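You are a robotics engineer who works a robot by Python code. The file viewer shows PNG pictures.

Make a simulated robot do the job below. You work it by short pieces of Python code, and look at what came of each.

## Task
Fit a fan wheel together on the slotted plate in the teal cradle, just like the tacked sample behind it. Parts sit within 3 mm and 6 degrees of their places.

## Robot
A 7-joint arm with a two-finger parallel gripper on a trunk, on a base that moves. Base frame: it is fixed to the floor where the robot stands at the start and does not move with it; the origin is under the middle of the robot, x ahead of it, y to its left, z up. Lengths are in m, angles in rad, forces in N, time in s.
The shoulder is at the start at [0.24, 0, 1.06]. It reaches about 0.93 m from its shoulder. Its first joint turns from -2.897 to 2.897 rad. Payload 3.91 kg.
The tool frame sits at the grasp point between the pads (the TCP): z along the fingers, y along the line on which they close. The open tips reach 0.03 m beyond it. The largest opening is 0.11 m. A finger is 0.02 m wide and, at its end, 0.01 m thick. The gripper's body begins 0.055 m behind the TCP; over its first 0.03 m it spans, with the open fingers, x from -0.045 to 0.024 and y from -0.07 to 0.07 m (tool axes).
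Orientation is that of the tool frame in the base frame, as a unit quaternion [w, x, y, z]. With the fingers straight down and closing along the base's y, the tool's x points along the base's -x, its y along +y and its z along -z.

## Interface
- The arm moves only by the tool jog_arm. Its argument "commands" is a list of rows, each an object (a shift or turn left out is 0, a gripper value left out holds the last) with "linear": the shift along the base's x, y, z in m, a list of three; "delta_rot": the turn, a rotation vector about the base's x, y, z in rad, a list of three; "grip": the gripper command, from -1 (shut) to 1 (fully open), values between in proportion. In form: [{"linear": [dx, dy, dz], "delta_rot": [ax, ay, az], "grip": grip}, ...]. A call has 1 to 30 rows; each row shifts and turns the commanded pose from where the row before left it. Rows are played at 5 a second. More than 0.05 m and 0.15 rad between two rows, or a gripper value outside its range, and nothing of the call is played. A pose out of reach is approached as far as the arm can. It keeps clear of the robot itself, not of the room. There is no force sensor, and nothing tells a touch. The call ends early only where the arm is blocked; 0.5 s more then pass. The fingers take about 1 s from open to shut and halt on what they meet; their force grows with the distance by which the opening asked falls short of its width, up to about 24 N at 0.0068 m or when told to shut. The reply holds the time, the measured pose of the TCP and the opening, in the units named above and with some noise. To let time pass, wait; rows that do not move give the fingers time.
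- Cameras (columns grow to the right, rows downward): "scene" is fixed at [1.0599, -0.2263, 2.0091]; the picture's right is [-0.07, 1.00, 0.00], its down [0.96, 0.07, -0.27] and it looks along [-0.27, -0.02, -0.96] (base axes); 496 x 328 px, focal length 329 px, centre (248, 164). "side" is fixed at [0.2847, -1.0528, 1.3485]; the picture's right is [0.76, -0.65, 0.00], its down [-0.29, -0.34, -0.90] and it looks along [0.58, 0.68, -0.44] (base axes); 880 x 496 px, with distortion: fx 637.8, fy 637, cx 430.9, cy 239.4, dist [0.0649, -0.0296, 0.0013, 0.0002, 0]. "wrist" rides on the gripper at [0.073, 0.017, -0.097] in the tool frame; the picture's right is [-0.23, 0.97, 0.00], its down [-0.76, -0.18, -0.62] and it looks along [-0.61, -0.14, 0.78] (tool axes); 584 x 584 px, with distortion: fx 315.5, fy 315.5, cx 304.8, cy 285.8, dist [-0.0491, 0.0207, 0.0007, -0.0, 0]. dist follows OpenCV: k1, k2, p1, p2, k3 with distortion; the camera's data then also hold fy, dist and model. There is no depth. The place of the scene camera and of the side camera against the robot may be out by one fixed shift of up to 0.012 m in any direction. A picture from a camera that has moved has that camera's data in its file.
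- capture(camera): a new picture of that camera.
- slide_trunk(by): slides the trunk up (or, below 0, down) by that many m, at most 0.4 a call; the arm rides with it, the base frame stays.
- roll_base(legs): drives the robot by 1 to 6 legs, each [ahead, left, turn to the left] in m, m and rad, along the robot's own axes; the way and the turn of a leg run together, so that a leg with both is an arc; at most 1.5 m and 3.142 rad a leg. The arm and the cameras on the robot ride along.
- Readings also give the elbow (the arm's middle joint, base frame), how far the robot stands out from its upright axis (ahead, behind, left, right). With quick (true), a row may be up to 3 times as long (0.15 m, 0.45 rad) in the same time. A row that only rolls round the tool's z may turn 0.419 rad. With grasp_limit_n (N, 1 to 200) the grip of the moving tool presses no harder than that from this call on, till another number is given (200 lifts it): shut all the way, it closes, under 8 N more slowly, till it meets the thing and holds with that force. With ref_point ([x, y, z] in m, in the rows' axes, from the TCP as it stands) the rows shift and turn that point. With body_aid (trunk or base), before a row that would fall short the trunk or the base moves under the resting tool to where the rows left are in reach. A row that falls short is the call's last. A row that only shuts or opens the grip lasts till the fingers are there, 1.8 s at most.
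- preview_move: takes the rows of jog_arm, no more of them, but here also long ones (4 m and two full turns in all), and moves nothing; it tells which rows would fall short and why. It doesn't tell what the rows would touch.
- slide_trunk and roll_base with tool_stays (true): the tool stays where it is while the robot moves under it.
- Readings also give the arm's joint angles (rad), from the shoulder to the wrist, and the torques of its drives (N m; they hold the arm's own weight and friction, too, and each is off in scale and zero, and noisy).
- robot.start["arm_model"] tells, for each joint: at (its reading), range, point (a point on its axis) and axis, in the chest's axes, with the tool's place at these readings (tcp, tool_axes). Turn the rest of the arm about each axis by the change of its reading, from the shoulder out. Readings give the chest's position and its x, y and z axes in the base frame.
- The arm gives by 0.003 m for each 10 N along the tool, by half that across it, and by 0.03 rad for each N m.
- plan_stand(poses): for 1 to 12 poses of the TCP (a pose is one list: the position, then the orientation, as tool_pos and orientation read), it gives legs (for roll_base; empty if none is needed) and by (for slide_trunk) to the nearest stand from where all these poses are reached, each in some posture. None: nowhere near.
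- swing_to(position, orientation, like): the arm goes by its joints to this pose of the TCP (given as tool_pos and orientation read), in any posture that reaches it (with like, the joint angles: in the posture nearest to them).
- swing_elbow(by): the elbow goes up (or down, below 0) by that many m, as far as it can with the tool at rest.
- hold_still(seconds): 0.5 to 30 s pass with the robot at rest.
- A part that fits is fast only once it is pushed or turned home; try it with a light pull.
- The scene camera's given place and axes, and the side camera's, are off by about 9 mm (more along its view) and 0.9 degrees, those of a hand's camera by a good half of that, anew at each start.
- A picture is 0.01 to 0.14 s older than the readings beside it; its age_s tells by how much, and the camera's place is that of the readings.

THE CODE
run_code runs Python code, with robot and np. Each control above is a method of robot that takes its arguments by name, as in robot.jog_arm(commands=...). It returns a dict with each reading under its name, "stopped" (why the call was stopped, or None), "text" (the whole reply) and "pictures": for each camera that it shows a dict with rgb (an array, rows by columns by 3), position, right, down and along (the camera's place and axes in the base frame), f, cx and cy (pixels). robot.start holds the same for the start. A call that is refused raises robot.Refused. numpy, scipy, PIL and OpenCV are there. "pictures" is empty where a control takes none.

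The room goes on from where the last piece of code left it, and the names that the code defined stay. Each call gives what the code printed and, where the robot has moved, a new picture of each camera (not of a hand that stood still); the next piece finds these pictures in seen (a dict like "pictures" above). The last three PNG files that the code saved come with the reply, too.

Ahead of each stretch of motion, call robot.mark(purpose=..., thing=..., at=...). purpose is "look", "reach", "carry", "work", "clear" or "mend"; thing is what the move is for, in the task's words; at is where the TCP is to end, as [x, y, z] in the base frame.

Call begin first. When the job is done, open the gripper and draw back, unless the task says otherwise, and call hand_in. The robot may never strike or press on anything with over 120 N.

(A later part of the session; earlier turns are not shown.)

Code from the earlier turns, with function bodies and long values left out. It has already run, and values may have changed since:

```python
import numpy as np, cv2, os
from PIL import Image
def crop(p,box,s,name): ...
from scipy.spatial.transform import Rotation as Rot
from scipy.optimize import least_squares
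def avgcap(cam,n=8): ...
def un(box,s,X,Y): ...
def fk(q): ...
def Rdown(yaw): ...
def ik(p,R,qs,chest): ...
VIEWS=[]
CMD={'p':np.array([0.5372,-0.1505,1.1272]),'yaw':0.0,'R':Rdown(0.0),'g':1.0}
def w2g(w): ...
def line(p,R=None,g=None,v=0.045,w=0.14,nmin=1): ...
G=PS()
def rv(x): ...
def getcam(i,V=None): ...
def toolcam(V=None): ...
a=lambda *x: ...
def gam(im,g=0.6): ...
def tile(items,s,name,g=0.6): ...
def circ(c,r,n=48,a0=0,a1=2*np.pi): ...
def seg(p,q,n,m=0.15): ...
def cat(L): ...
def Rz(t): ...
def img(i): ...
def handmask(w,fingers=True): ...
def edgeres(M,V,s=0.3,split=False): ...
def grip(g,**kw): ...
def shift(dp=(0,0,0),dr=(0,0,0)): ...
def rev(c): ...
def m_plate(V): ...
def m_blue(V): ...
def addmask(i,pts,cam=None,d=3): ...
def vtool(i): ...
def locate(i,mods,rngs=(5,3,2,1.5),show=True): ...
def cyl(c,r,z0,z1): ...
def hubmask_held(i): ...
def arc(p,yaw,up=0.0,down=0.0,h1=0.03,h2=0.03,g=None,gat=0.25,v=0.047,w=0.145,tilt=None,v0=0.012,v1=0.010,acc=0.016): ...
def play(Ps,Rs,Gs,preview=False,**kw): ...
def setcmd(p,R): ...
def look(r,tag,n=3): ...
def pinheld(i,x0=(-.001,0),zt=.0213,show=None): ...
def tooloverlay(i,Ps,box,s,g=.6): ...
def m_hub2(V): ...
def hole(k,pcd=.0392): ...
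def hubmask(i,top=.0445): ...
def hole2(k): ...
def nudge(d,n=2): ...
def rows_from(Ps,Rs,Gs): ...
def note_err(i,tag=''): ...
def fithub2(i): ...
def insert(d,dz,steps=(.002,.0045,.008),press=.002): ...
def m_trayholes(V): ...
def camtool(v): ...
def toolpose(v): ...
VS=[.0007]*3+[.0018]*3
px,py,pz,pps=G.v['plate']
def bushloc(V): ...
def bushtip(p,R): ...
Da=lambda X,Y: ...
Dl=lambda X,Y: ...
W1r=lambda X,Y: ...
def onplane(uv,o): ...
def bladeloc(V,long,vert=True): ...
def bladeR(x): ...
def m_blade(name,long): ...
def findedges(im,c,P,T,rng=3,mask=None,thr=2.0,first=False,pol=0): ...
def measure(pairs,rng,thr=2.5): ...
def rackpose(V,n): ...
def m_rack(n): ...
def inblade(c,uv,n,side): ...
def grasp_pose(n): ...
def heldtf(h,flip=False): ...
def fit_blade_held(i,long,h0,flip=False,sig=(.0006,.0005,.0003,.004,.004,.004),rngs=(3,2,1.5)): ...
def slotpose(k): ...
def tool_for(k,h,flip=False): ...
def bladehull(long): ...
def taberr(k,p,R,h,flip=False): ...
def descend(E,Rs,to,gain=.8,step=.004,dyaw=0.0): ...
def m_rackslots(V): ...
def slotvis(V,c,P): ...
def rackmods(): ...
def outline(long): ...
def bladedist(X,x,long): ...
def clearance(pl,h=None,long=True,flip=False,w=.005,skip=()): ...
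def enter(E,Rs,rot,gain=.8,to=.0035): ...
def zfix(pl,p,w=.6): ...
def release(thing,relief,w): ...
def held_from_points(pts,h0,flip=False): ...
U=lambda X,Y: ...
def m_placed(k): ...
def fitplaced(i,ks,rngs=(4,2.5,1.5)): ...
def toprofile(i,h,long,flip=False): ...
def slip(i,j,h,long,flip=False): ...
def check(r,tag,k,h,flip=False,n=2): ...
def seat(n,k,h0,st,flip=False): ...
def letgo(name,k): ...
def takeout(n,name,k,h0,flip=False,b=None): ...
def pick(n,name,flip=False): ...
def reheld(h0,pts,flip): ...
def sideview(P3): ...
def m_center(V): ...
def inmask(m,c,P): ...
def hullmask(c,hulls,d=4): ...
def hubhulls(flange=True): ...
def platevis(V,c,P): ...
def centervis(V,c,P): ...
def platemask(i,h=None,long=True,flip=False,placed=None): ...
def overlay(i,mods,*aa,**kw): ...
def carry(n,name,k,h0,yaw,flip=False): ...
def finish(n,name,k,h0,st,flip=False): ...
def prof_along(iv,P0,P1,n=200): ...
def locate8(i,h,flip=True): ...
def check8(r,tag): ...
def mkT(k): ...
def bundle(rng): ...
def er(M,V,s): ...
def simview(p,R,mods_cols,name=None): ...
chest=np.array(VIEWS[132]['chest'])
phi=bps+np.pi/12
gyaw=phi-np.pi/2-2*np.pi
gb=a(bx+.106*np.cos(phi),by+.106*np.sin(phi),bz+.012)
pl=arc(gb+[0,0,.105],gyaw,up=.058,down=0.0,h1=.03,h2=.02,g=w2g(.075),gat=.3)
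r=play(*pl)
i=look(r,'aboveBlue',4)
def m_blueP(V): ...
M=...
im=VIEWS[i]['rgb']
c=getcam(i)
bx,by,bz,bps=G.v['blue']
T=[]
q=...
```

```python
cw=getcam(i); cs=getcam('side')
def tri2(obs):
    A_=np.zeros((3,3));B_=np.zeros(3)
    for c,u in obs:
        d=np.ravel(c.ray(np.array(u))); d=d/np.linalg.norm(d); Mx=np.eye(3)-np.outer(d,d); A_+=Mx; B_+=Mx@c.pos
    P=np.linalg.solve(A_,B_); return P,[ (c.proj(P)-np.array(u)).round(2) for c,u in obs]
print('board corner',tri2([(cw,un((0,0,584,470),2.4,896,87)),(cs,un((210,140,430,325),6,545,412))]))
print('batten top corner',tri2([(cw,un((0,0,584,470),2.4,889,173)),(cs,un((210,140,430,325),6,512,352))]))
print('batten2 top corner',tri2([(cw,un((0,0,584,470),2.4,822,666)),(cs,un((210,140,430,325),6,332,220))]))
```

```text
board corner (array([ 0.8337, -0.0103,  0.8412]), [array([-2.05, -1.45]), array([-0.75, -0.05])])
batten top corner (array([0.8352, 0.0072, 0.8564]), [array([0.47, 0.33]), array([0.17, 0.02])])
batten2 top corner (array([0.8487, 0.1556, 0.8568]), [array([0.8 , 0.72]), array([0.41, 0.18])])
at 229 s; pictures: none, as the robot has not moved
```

```python
bx,by,bz,bps=G.v['blue']; phi=bps+np.pi/12; gyaw=phi-np.pi/2-2*np.pi; gb=a(bx+.106*np.cos(phi),by+.106*np.sin(phi),.8755)
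p,R=vtool(i); e=p-CMD['p']
r=play(*line(gb-.3*e,Rdown(gyaw),v=.025,g=w2g(.068))); i=look(r,'atBlue',4); p,R=locate(i,[m_blue],(4,2.5,1.5))
print('grip point in tool',(R.T@(a(gb[0],gb[1],bz)-p)*1e3).round(2),'centre',(R.T@(a(bx,by,bz)-p)*1e3).round(2))
overlay(i,[m_blue],(0,0,584,470),2.4,'a.png');
```

```text
t 230.8 n 8 pos [0.8707, 0.0658, 0.8756] err mm [ 0.2  0.9 -0.1] rot mrad [-2. -6.  4.] w 0.0682 stopped None q [-0.07  1.75 -1.82  1.05 -1.3   1.45  2.48] elb [0.6719, -0.2345, 1.1156]
view 134 n 65 med px 0.27 d [-0.7 -1.9 -0.7 -1.7 -0.4 -3.3] tool [0.8711 0.0621 0.8751] err mm [ 0.61 -2.88 -0.63] rot [-3.7 -6.3  0.6]
grip point in tool [-2.52  0.3  14.77] centre [  -2.45 -105.7    15.36]
at 231 s; pictures: scene, wrist, side, a.png
```

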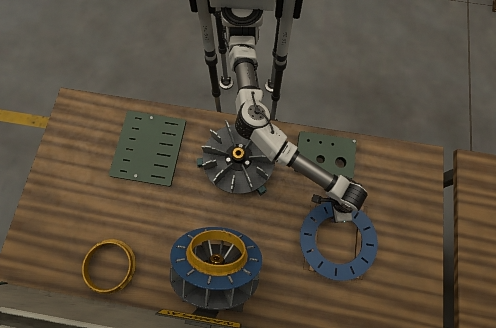

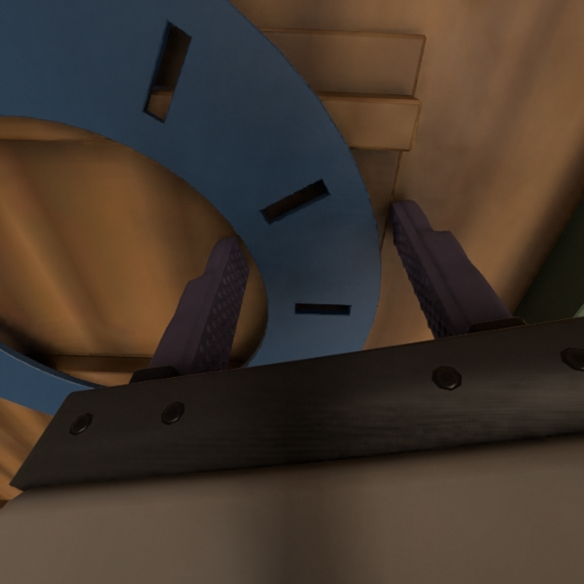

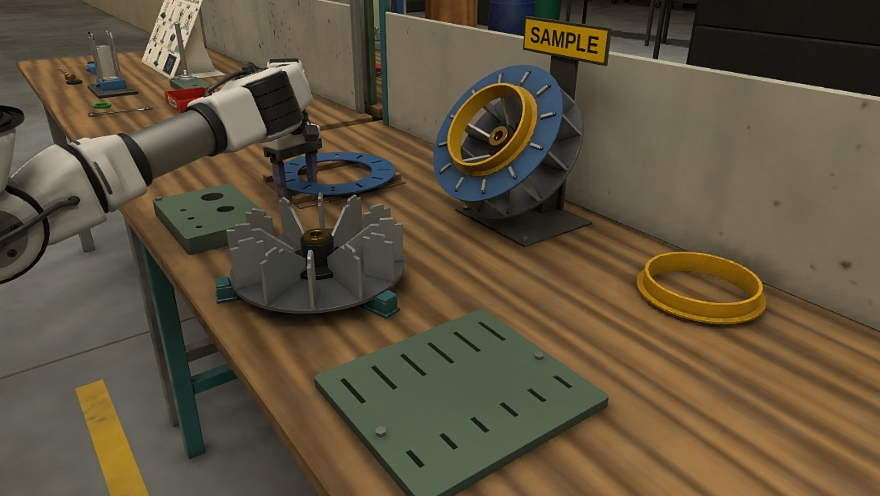

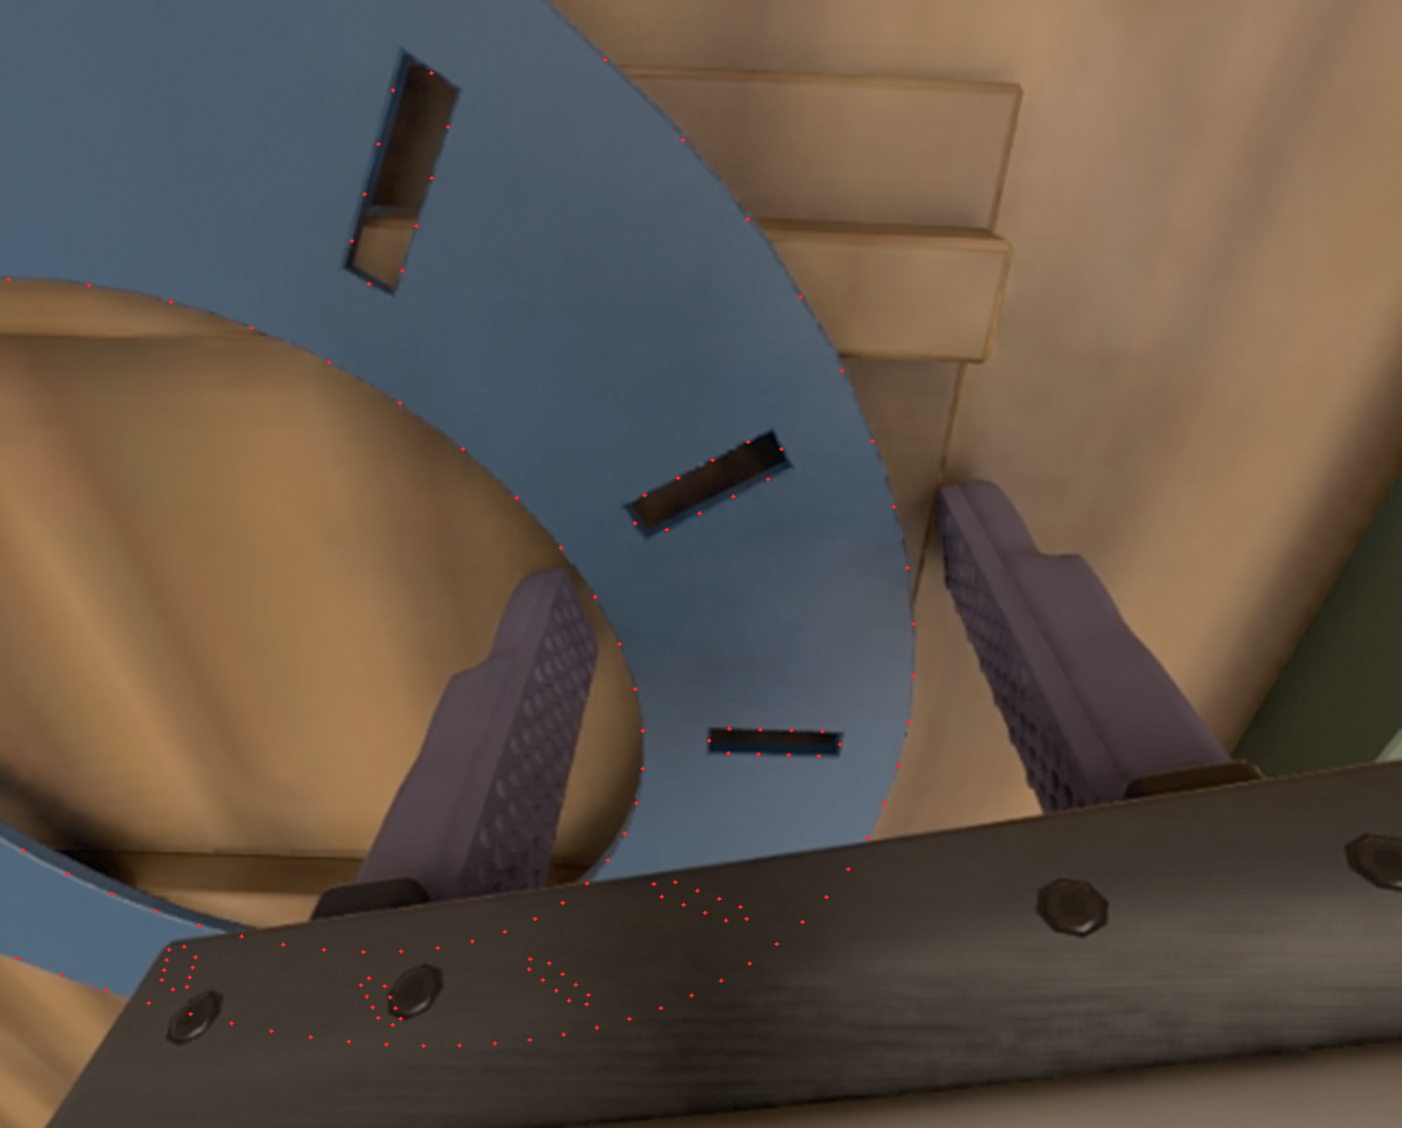

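```python
A=CMD['p']+CMD['R'][:,0]*-.0021
r=play([A]*2,[CMD['R']]*2,[CMD['g'],CMD['g']]) if False else None
r=play([A,A,A,A],[CMD['R']]*4,[CMD['g'],-1,-1,-1])
if r['width']>.055: r=grip(-1)
ig=look(r,'blueGrip',4); print(r['joint torques'])
G.v['bluedim']=a(.132,.0801,.0932,.1191,.0068)
def ringloc(n=8):
    Ro,Ri,s0,s1,w=G.v['bluedim']; c=np.zeros(3); L=[]
    for k in range(12):
        u=a(np.cos(k*np.pi/6),np.sin(k*np.pi/6),0); v=a(-u[1],u[0],0); A,B,C_,D_=u*s0-v*w/2,u*s1-v*w/2,u*s1+v*w/2,u*s0+v*w/2
        L+=[seg(A,B,n,.1),seg(B,C_,2,.3),seg(C_,D_,n,.1),seg(D_,A,2,.3)]
    return cat(L+[rev(circ(c,Ro,200)),circ(c,Ri,120)])
RL=ringloc()
# ring frame in the tool: top face centre, z up; x[0:3] = place of the grip point on the top face, x[3:6] small turns (tool axes)
R0r=Rdown(gyaw).T@Rz(bps); gl=.106*a(np.cos(np.pi/12),np.sin(np.pi/12),0)
def ringtf(x): Rr=rv(x[3:])@R0r; return x[:3]-Rr@gl,Rr
def fitring(i,x0,rngs=(5,3,2,1.3),sig=(.003,.003,.003,.03,.03,.03),show=True):
    c=toolcam(); im=img(i); mk=handmask(VIEWS[i]['width']); x=np.array(x0,float)
    def tf(x): t,Rr=ringtf(x); return RL[0]@Rr.T+t,RL[1]@Rr.T
    for rng in rngs:
        Pw,Tw=tf(x); oi,q,n,g=findedges(im,c,Pw,Tw,rng,mk,2.0)
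        def f(x):
            r=((c.proj(tf(x)[0][oi])-q)*n).sum(1)/.3; return np.r_[np.sign(r)*1.5*np.sqrt(np.log1p((r/1.5)**2)),(x-x0)/np.array(sig)]
        o=least_squares(f,x,x_scale=1e-3); x=o.x
    sd=np.sqrt(np.diag(np.linalg.inv(o.jac.T@o.jac))); e=((c.proj(tf(x)[0][oi])-q)*n).sum(1)
    if show: print('ring in tool',(x*1e3).round(2),'sd',(sd*1e3).round(2),'med',np.median(np.abs(e)).round(2),len(e),'centre',(ringtf(x)[0]*1e3).round(2))
    return x
def ringshow(i,x,mods=(),box=(0,0,584,470),s=2.4,name='a.png'):
    o=overlay(i,list(mods),box,s,None) if mods else gam(cv2.resize(VIEWS[i]['rgb'][box[1]:box[3],box[0]:box[2]],None,fx=s,fy=s,interpolation=cv2.INTER_CUBIC),.6).copy()
    t,Rr=ringtf(x); P=RL[0]@Rr.T+t; c=toolcam(); cc=(P-c.pos)@c.R; P=P[(cc[:,2]>.02)&(np.hypot(cc[:,0],cc[:,1])<1.6*cc[:,2])]
    for q in (c.proj(P)-box[:2]+.5)*s-.5: cv2.circle(o,(int(q[0]*16),int(q[1]*16)),20,(40,255,40),-1,cv2.LINE_AA,4)
    Image.fromarray(o).save(name)
xa=fitring(134,a(-.0025,0,.015,0,0,0)); xg=fitring(ig,a(0,0,.015,0,0,0)); ringshow(ig,xg)
```

```text
t 232.1 n 4 pos [0.8702, 0.0648, 0.8768] err mm [ 0.1 -2.2  1.1] rot mrad [ 0. -6.  4.] w 0.0516 stopped None q [-0.07  1.75 -1.82  1.05 -1.3   1.45  2.48] elb [0.6691, -0.2353, 1.1169]
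[-0.15, 20.44, 11.19, -2.22, -0.06, -0.13, -0.09]
ring in tool [-2.35  0.5  14.53 -5.34 -3.52  2.33] sd [0.02 0.02 0.05 0.49 0.97 0.46] med 0.26 149 centre [  -2.11 -105.5    15.1 ]
ring in tool [ 0.06 -0.01 14.08 -6.38 -2.49 -0.35] sd [0.02 0.03 0.05 0.53 1.02 0.51] med 0.29 124 centre [   0.03 -106.01   14.75]
at 232 s; pictures: scene, wrist, side, a.png
```

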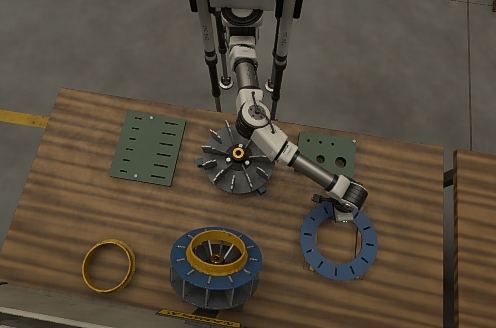

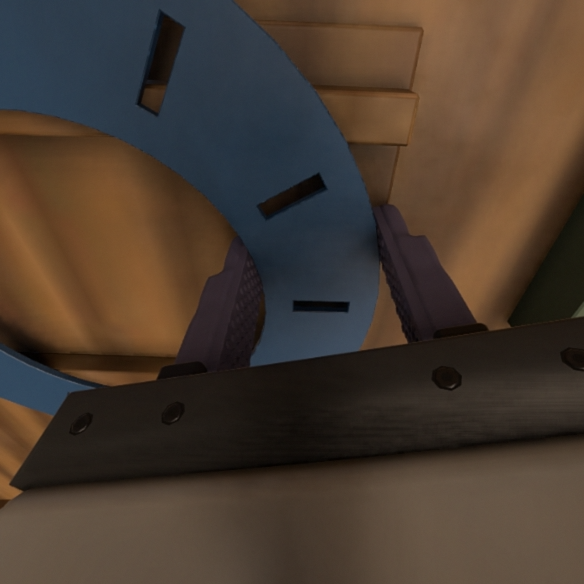

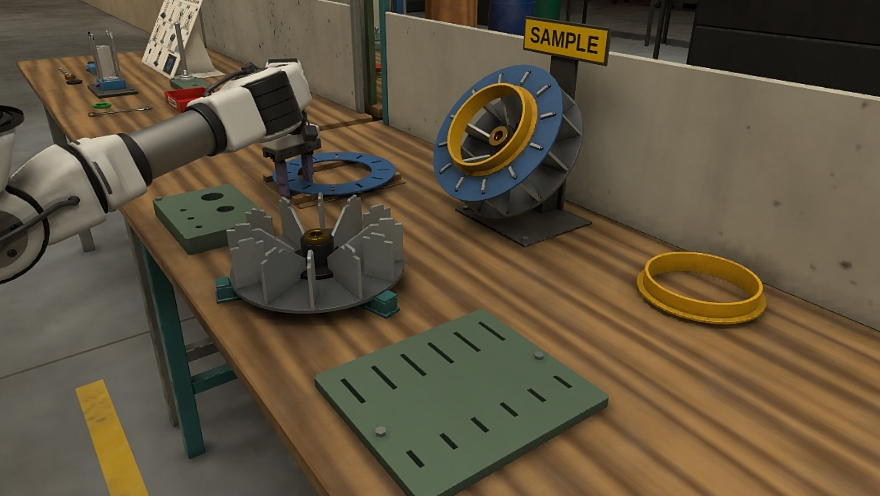

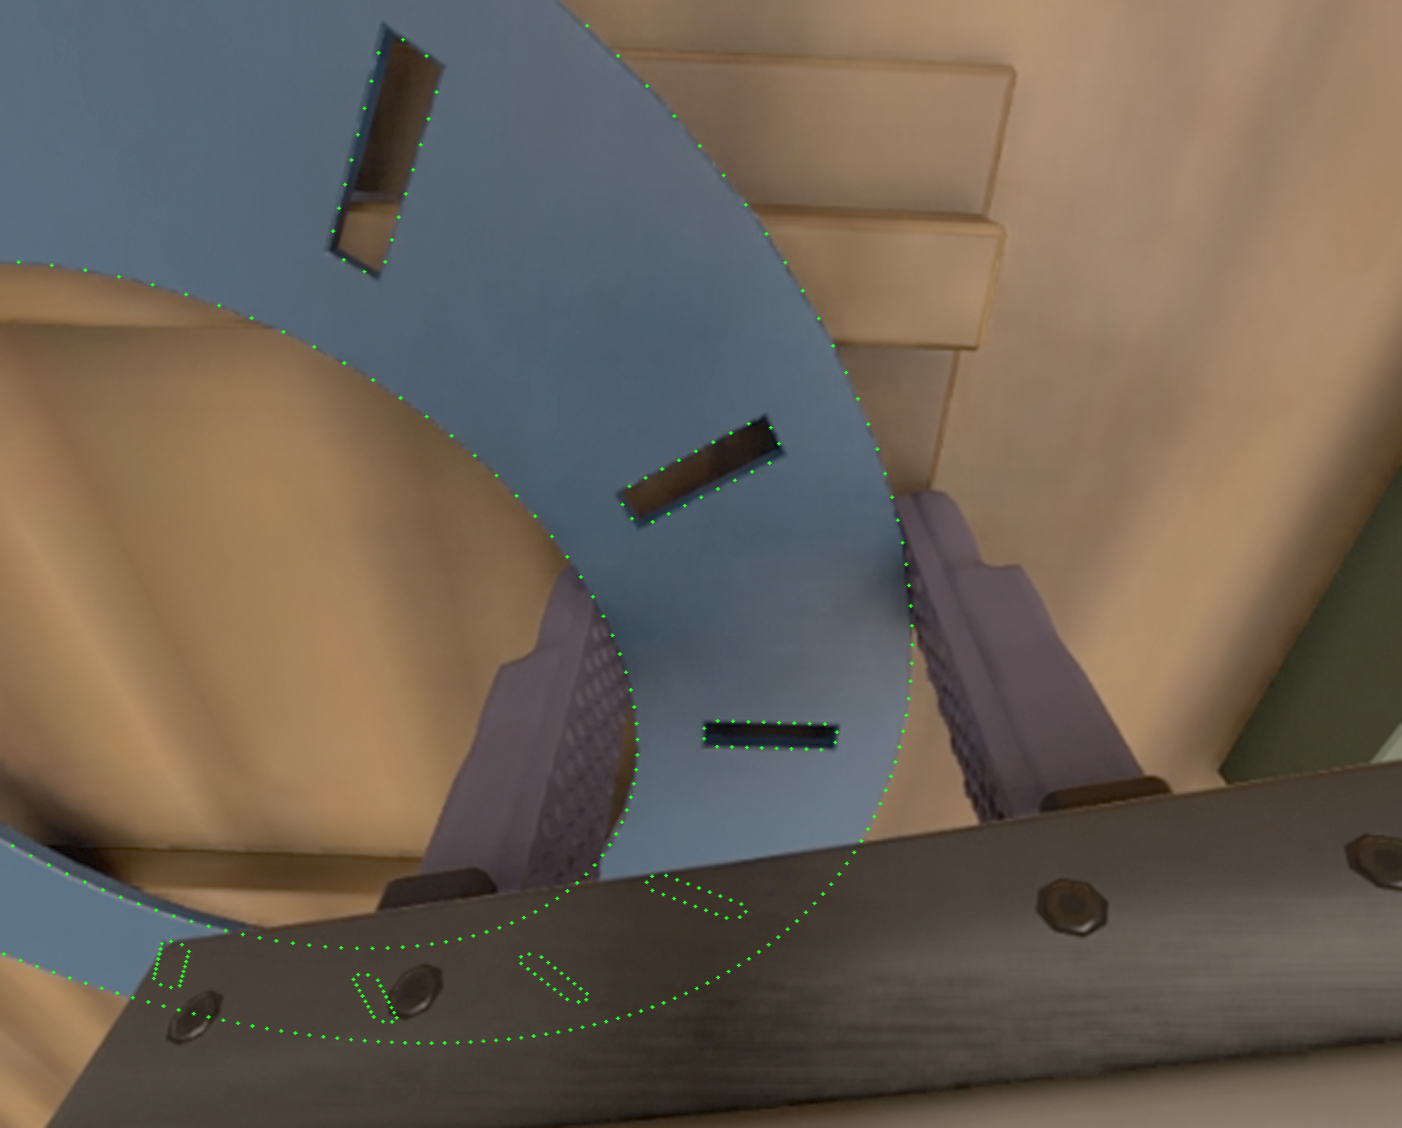

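```python
phiw=pps+np.pi/12; gw=a(px+.106*np.cos(phiw),py+.106*np.sin(phiw),pz+.064+.004+.014)
robot.mark(purpose='carry',thing='blue cover ring',at=gw.tolist())
A=CMD['p']; r=play([A+[0,0,z] for z in (.0015,.004,.008,.013,.018,.021)],[CMD['R']]*6,[-1]*6); io=look(r,'blueUp',4); print(r['joint torques'])
xo=fitring(io,xg,rngs=(10,6,3,2,1.3)); ringshow(io,xo)
crop(robot.capture(camera='side')['pictures']['side'],(240,110,430,230),7,'b.png')
```

```text
t 233.7 n 6 pos [0.8717, 0.0645, 0.895] err mm [ 1.6 -2.5 -1.7] rot mrad [-2.  4. -3.] w 0.0517 stopped None q [-0.08  1.77 -1.8   1.03 -1.28  1.48  2.47] elb [0.6719, -0.2333, 1.1222]
[1.08, 26.2, 14.07, -2.89, -0.53, -0.34, -0.08]
ring in tool [  0.1   -0.03  15.61 -47.79 -28.3   -2.83] sd [0.03 0.03 0.05 0.73 1.09 0.51] med 0.24 112 centre [  -0.27 -105.91   20.67]
at 234 s; pictures: scene, wrist, side, a.png, b.png
```

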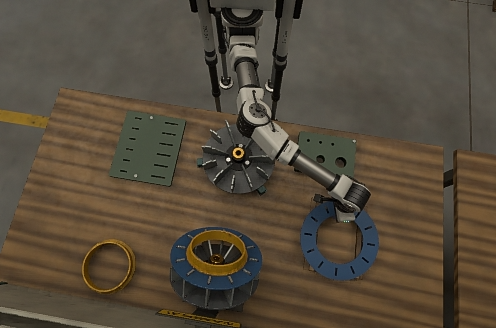

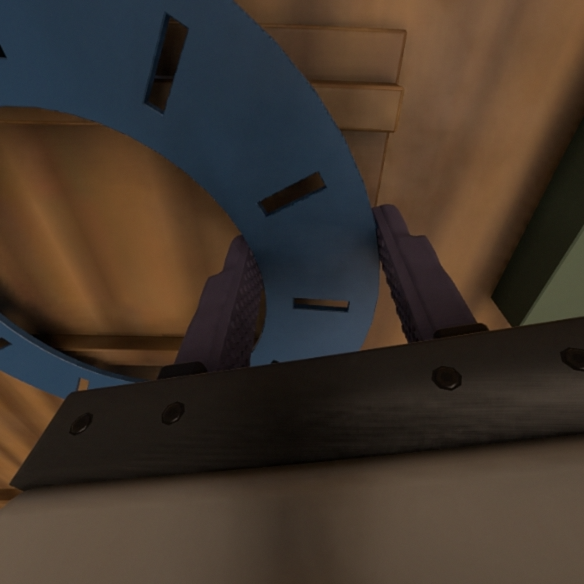

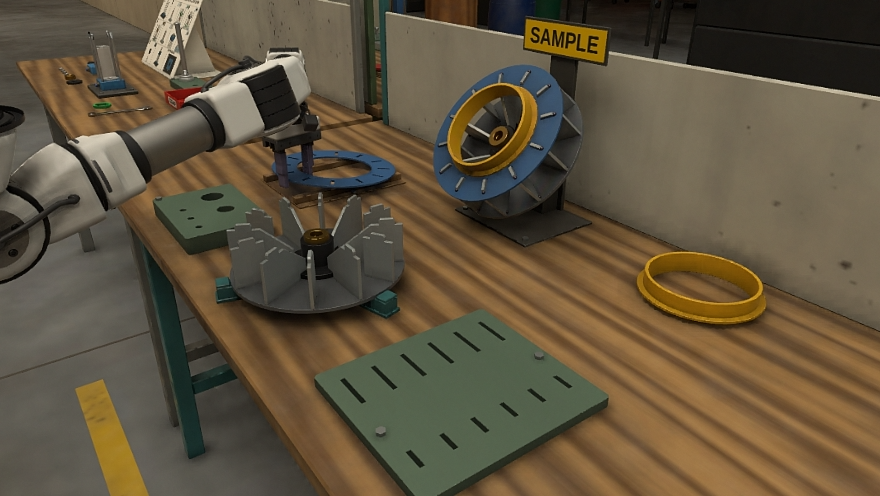

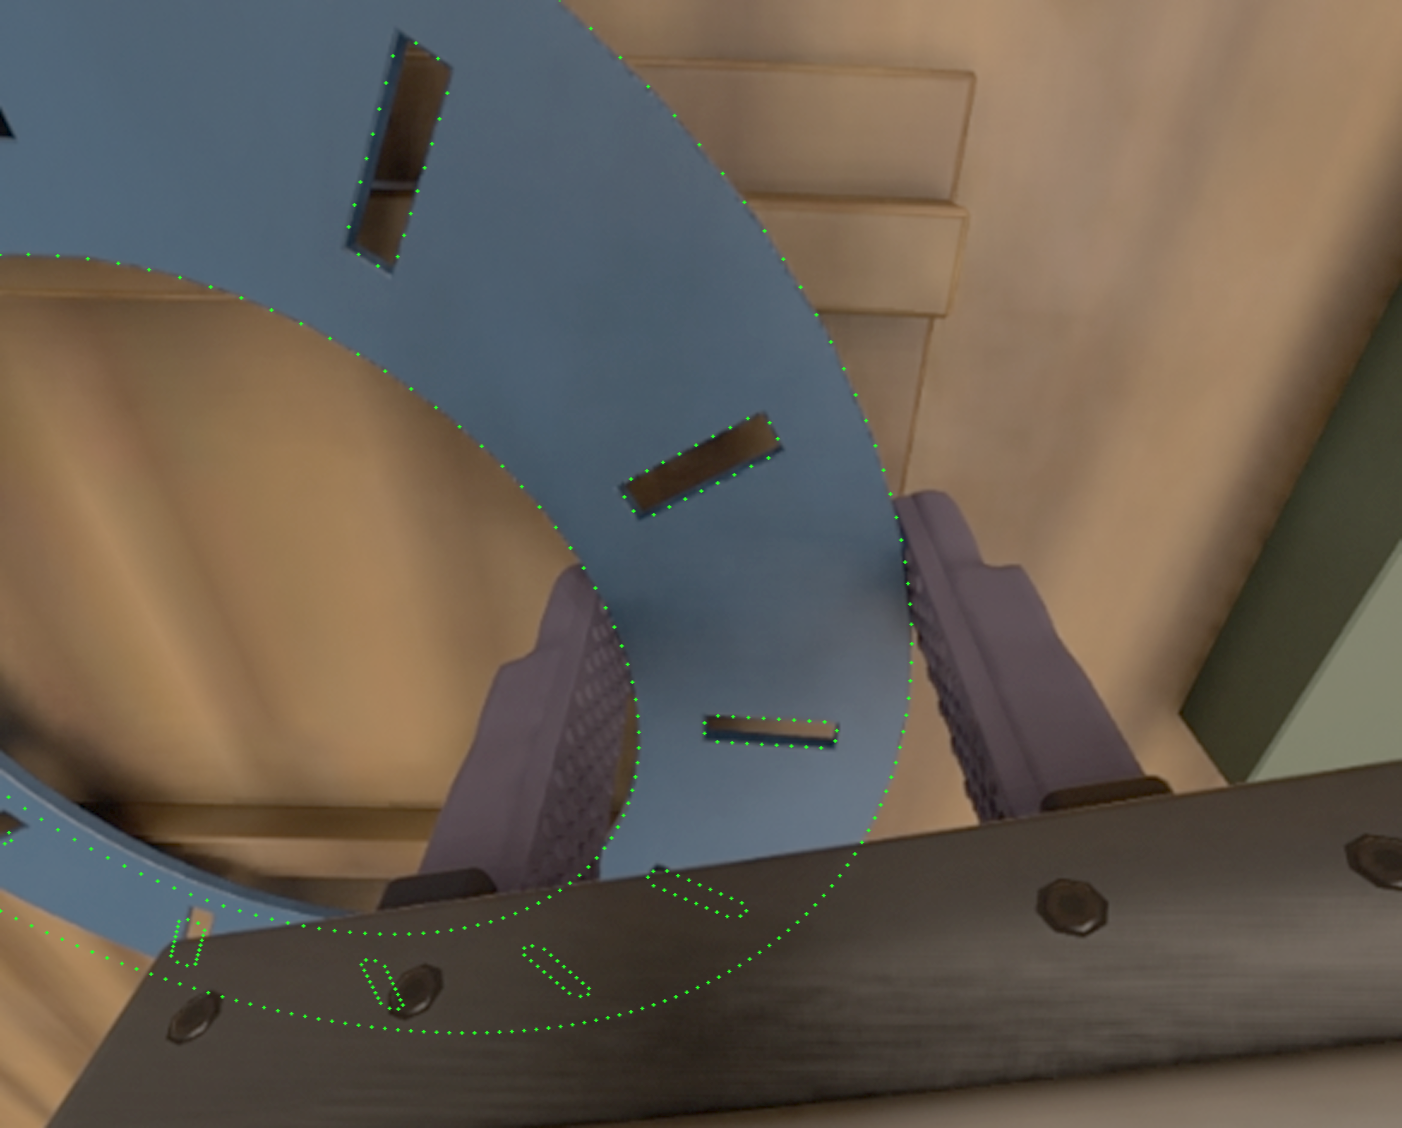

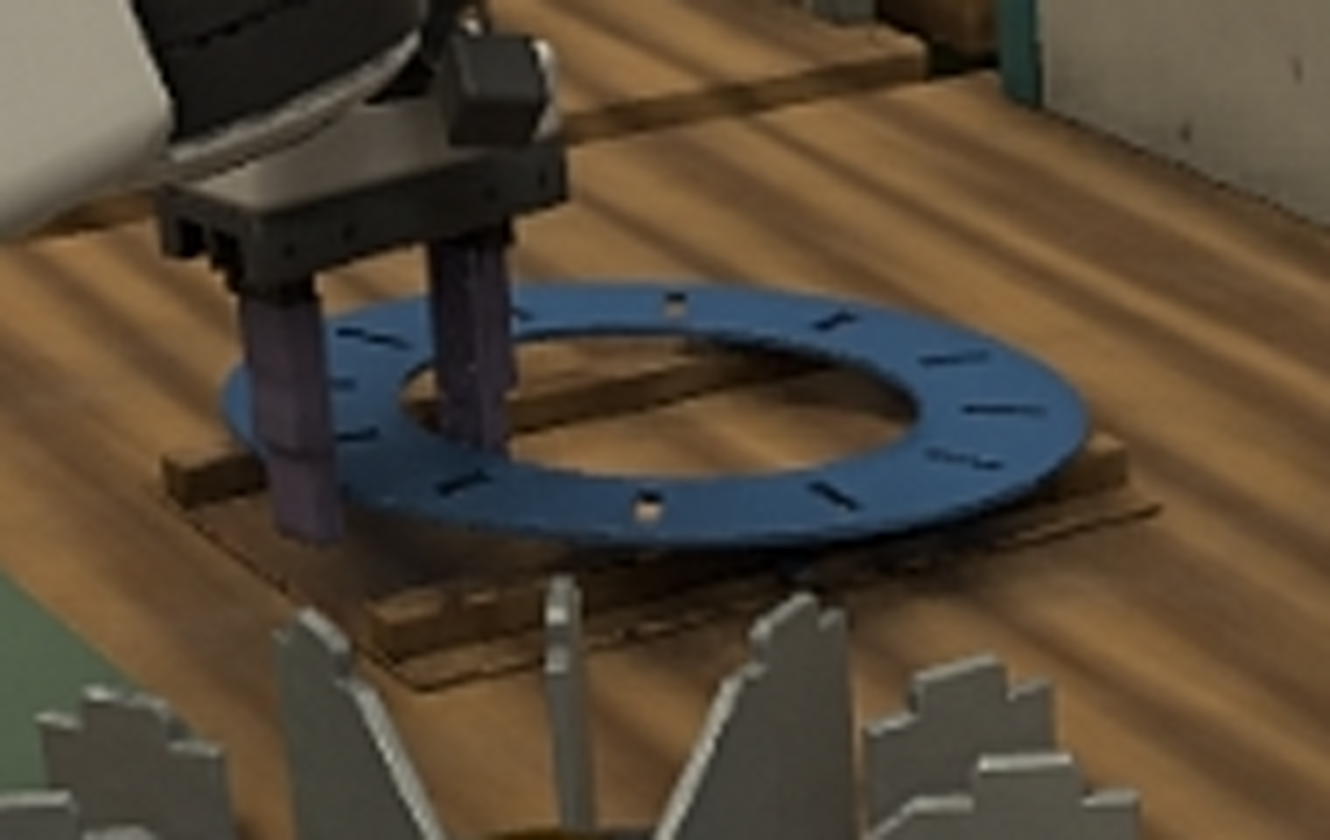

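```python
best=None
for rx in (-.05,-.065,-.08,-.095):
    for ry in (-.02,-.04,0):
        x=fitring(io,a(0,0,.0155,rx,ry,0),rngs=(6,3,2,1.3),sig=(.003,.003,.003,.1,.1,.03))
xo=fitring(io,a(0,0,.0155,-.08,-.02,0),rngs=(6,3,2,1.3),sig=(.003,.003,.003,.1,.1,.03)); ringshow(io,xo)
p,R=vtool(io); p=p+G.v['v134'][:3]; t,Rr=ringtf(xo); Pw=(circ(np.zeros(3),.132,24)[0]@Rr.T+t)@R.T+p
print(np.c_[(Pw-a(bx,by,0))@Rz(bps-np.pi)].round(4))
for n in (133,134,ig,io): print(VIEWS[n]['tq'],VIEWS[n]['q'])
q=np.array(VIEWS[io]['q']); 
def jac(q):
    t0,R0_,_=fk(q); J=np.zeros((6,7))
    for j in range(7):
        d=np.zeros(7); d[j]=1e-5; t1,R1,_=fk(q+d); J[:3,j]=(t1-t0)/1e-5; J[3:,j]=Rot.from_matrix(R1@R0_.T).as_rotvec()/1e-5
    return J
J=jac(q); print(J.round(3))
tq=[]
for _ in range(6):
    rr=robot.capture(camera='wrist'); tq.append(rr.get('joint torques'))
print(tq, rr.keys())
```

```text
ring in tool [  0.05  -0.05  15.48 -68.67 -20.15  -3.76] sd [0.03 0.03 0.05 0.49 0.97 0.37] med 0.28 143 centre [  -0.42 -105.8    22.75]
ring in tool [  0.05  -0.05  15.48 -68.67 -20.16  -3.76] sd [0.03 0.03 0.05 0.49 0.97 0.37] med 0.28 143 centre [  -0.42 -105.8    22.75]
ring in tool [  0.05  -0.05  15.48 -68.67 -20.15  -3.76] sd [0.03 0.03 0.05 0.49 0.97 0.37] med 0.28 143 centre [  -0.42 -105.8    22.75]
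ring in tool [  0.05  -0.05  15.48 -68.67 -20.16  -3.76] sd [0.03 0.03 0.05 0.49 0.97 0.37] med 0.28 143 centre [  -0.42 -105.8    22.75]
ring in tool [  0.05  -0.05  15.48 -68.67 -20.16  -3.76] sd [0.03 0.03 0.05 0.49 0.97 0.37] med 0.28 143 centre [  -0.42 -105.8    22.75]
ring in tool [  0.05  -0.05  15.48 -68.67 -20.15  -3.76] sd [0.03 0.03 0.05 0.49 0.97 0.37] med 0.28 143 centre [  -0.42 -105.8    22.75]
ring in tool [  0.05  -0.05  15.48 -68.67 -20.16  -3.76] sd [0.03 0.03 0.05 0.49 0.97 0.37] med 0.28 143 centre [  -0.42 -105.8    22.75]
ring in tool [  0.05  -0.05  15.48 -68.67 -20.16  -3.76] sd [0.03 0.03 0.05 0.49 0.97 0.37] med 0.28 143 centre [  -0.42 -105.8    22.75]
ring in tool [  0.05  -0.05  15.48 -68.66 -20.14  -3.76] sd [0.03 0.03 0.05 0.49 0.97 0.37] med 0.27 143 centre [  -0.42 -105.8    22.75]
ring in tool [ -0.09   0.    15.3  -85.9   -8.    -3.11] sd [0.03 0.03 0.06 0.51 1.14 0.49] med 0.3 127 centre [  -0.45 -105.6    24.39]
ring in tool [ -0.09   0.    15.3  -85.9   -8.01  -3.11] sd [0.03 0.03 0.06 0.51 1.14 0.49] med 0.3 127 centre [  -0.45 -105.6    24.39]
ring in tool [ -0.09   0.    15.3  -85.89  -7.99  -3.11] sd [0.03 0.03 0.06 0.51 1.14 0.49] med 0.3 127 centre [  -0.45 -105.6    24.39]
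ring in tool [  0.05  -0.05  15.48 -68.67 -20.16  -3.76] sd [0.03 0.03 0.05 0.49 0.97 0.37] med 0.28 143 centre [  -0.42 -105.8    22.75]
[[-0.1301 -0.0199  0.8812]
 [-0.1211 -0.0532  0.8806]
 [-0.1039 -0.083   0.8793]
 [-0.0796 -0.1073  0.8774]
 [-0.0498 -0.1245  0.8751]
 [-0.0166 -0.1334  0.8726]
 [ 0.0177 -0.1334  0.87  ]
 [ 0.0509 -0.1244  0.8674]
 [ 0.0807 -0.1072  0.8651]
 [ 0.1049 -0.0828  0.8633]
 [ 0.1221 -0.0529  0.8619]
 [ 0.1309 -0.0196  0.8612]
 [ 0.1309  0.0148  0.8612]
 [ 0.122   0.0481  0.8619]
 [ 0.1048  0.0779  0.8632]
 [ 0.0804  0.1023  0.865 ]
 [ 0.0507  0.1195  0.8673]
 [ 0.0175  0.1284  0.8698]
 [-0.0169  0.1283  0.8724]
 [-0.0501  0.1194  0.875 ]
 [-0.0798  0.1021  0.8773]
 [-0.1041  0.0777  0.8792]
 [-0.1212  0.0479  0.8805]
 [-0.1301  0.0146  0.8812]]
[-0.85, 20.08, 10.33, -2.77, -0.09, 0.05, -0.03] [-0.087, 1.871, -1.749, 0.976, -1.229, 1.595, 2.438]
[1.04, 20.45, 11.18, -1.84, -0.14, -0.08, -0.06] [-0.066, 1.747, -1.819, 1.052, -1.299, 1.449, 2.48]
[-0.15, 20.44, 11.19, -2.22, -0.06, -0.13, -0.09] [-0.068, 1.747, -1.819, 1.054, -1.299, 1.447, 2.485]
[1.08, 26.2, 14.07, -2.89, -0.53, -0.34, -0.08] [-0.075, 1.77, -1.803, 1.031, -1.278, 1.484, 2.473]
[[ 0.359  0.164 -0.083 -0.334 -0.179 -0.099  0.   ]
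 [-0.553  0.012  0.27   0.145  0.098 -0.18   0.   ]
 [ 0.     0.578  0.31  -0.106  0.     0.001 -0.   ]
 [-0.     0.075  0.977 -0.209  0.479 -0.877 -0.004]
 [ 0.    -0.997  0.073  0.215  0.873  0.481 -0.004]
 [-1.    -0.     0.198  0.954 -0.092  0.002 -1.   ]]
[None, None, None, None, None, None] dict_keys(['stopped', 'text', 'taken', 'pictures'])
at 234 s; pictures: a.png
```

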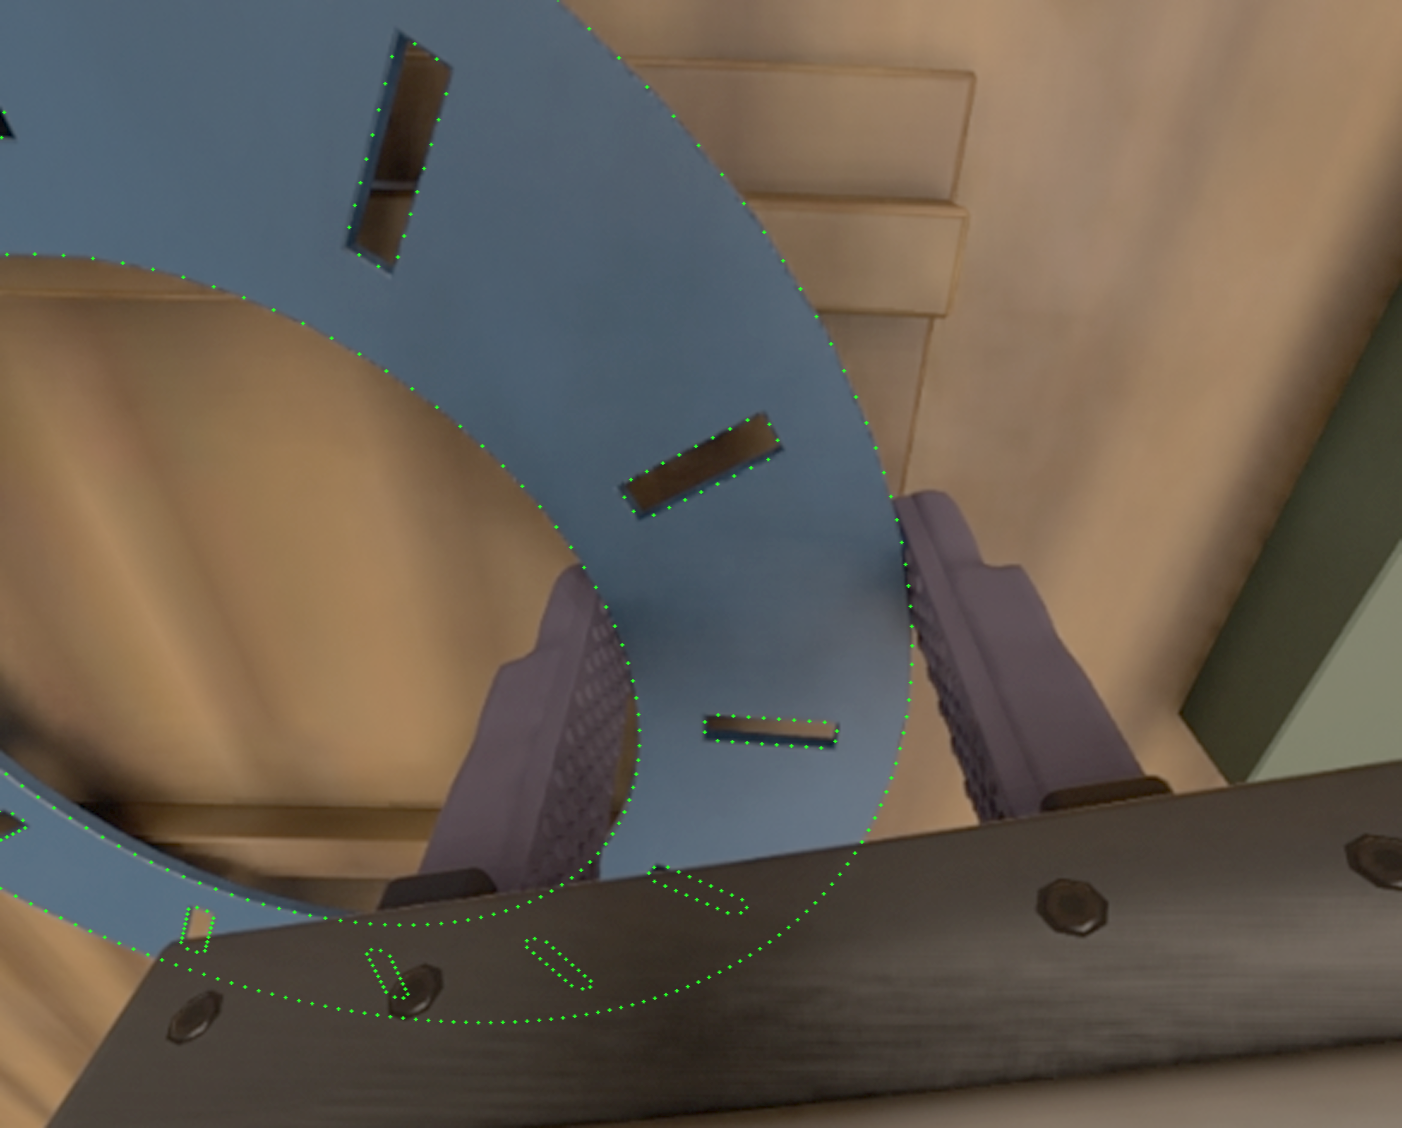

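```python
print(G.v['fing'],G.v['trayh'],G.v['p_traycornerbot'])
tile([(VIEWS[133],(100,225,260,400)),(VIEWS[133],(390,185,550,360))],5,'a.png',g=.45)
sd=avgcap('side',8)[0]; crop(sd,(250,120,330,200),12,'b.png')
sc=avgcap('scene',8)[0]; crop(sc,(180,90,496,300),4.5,'c.png')
```

```text
[0.0094 0.0005 0.0291] [0.8722 0.0052 0.0205] [ 0.7406 -0.071   0.8377]
at 234 s; pictures: a.png, b.png, c.png
```

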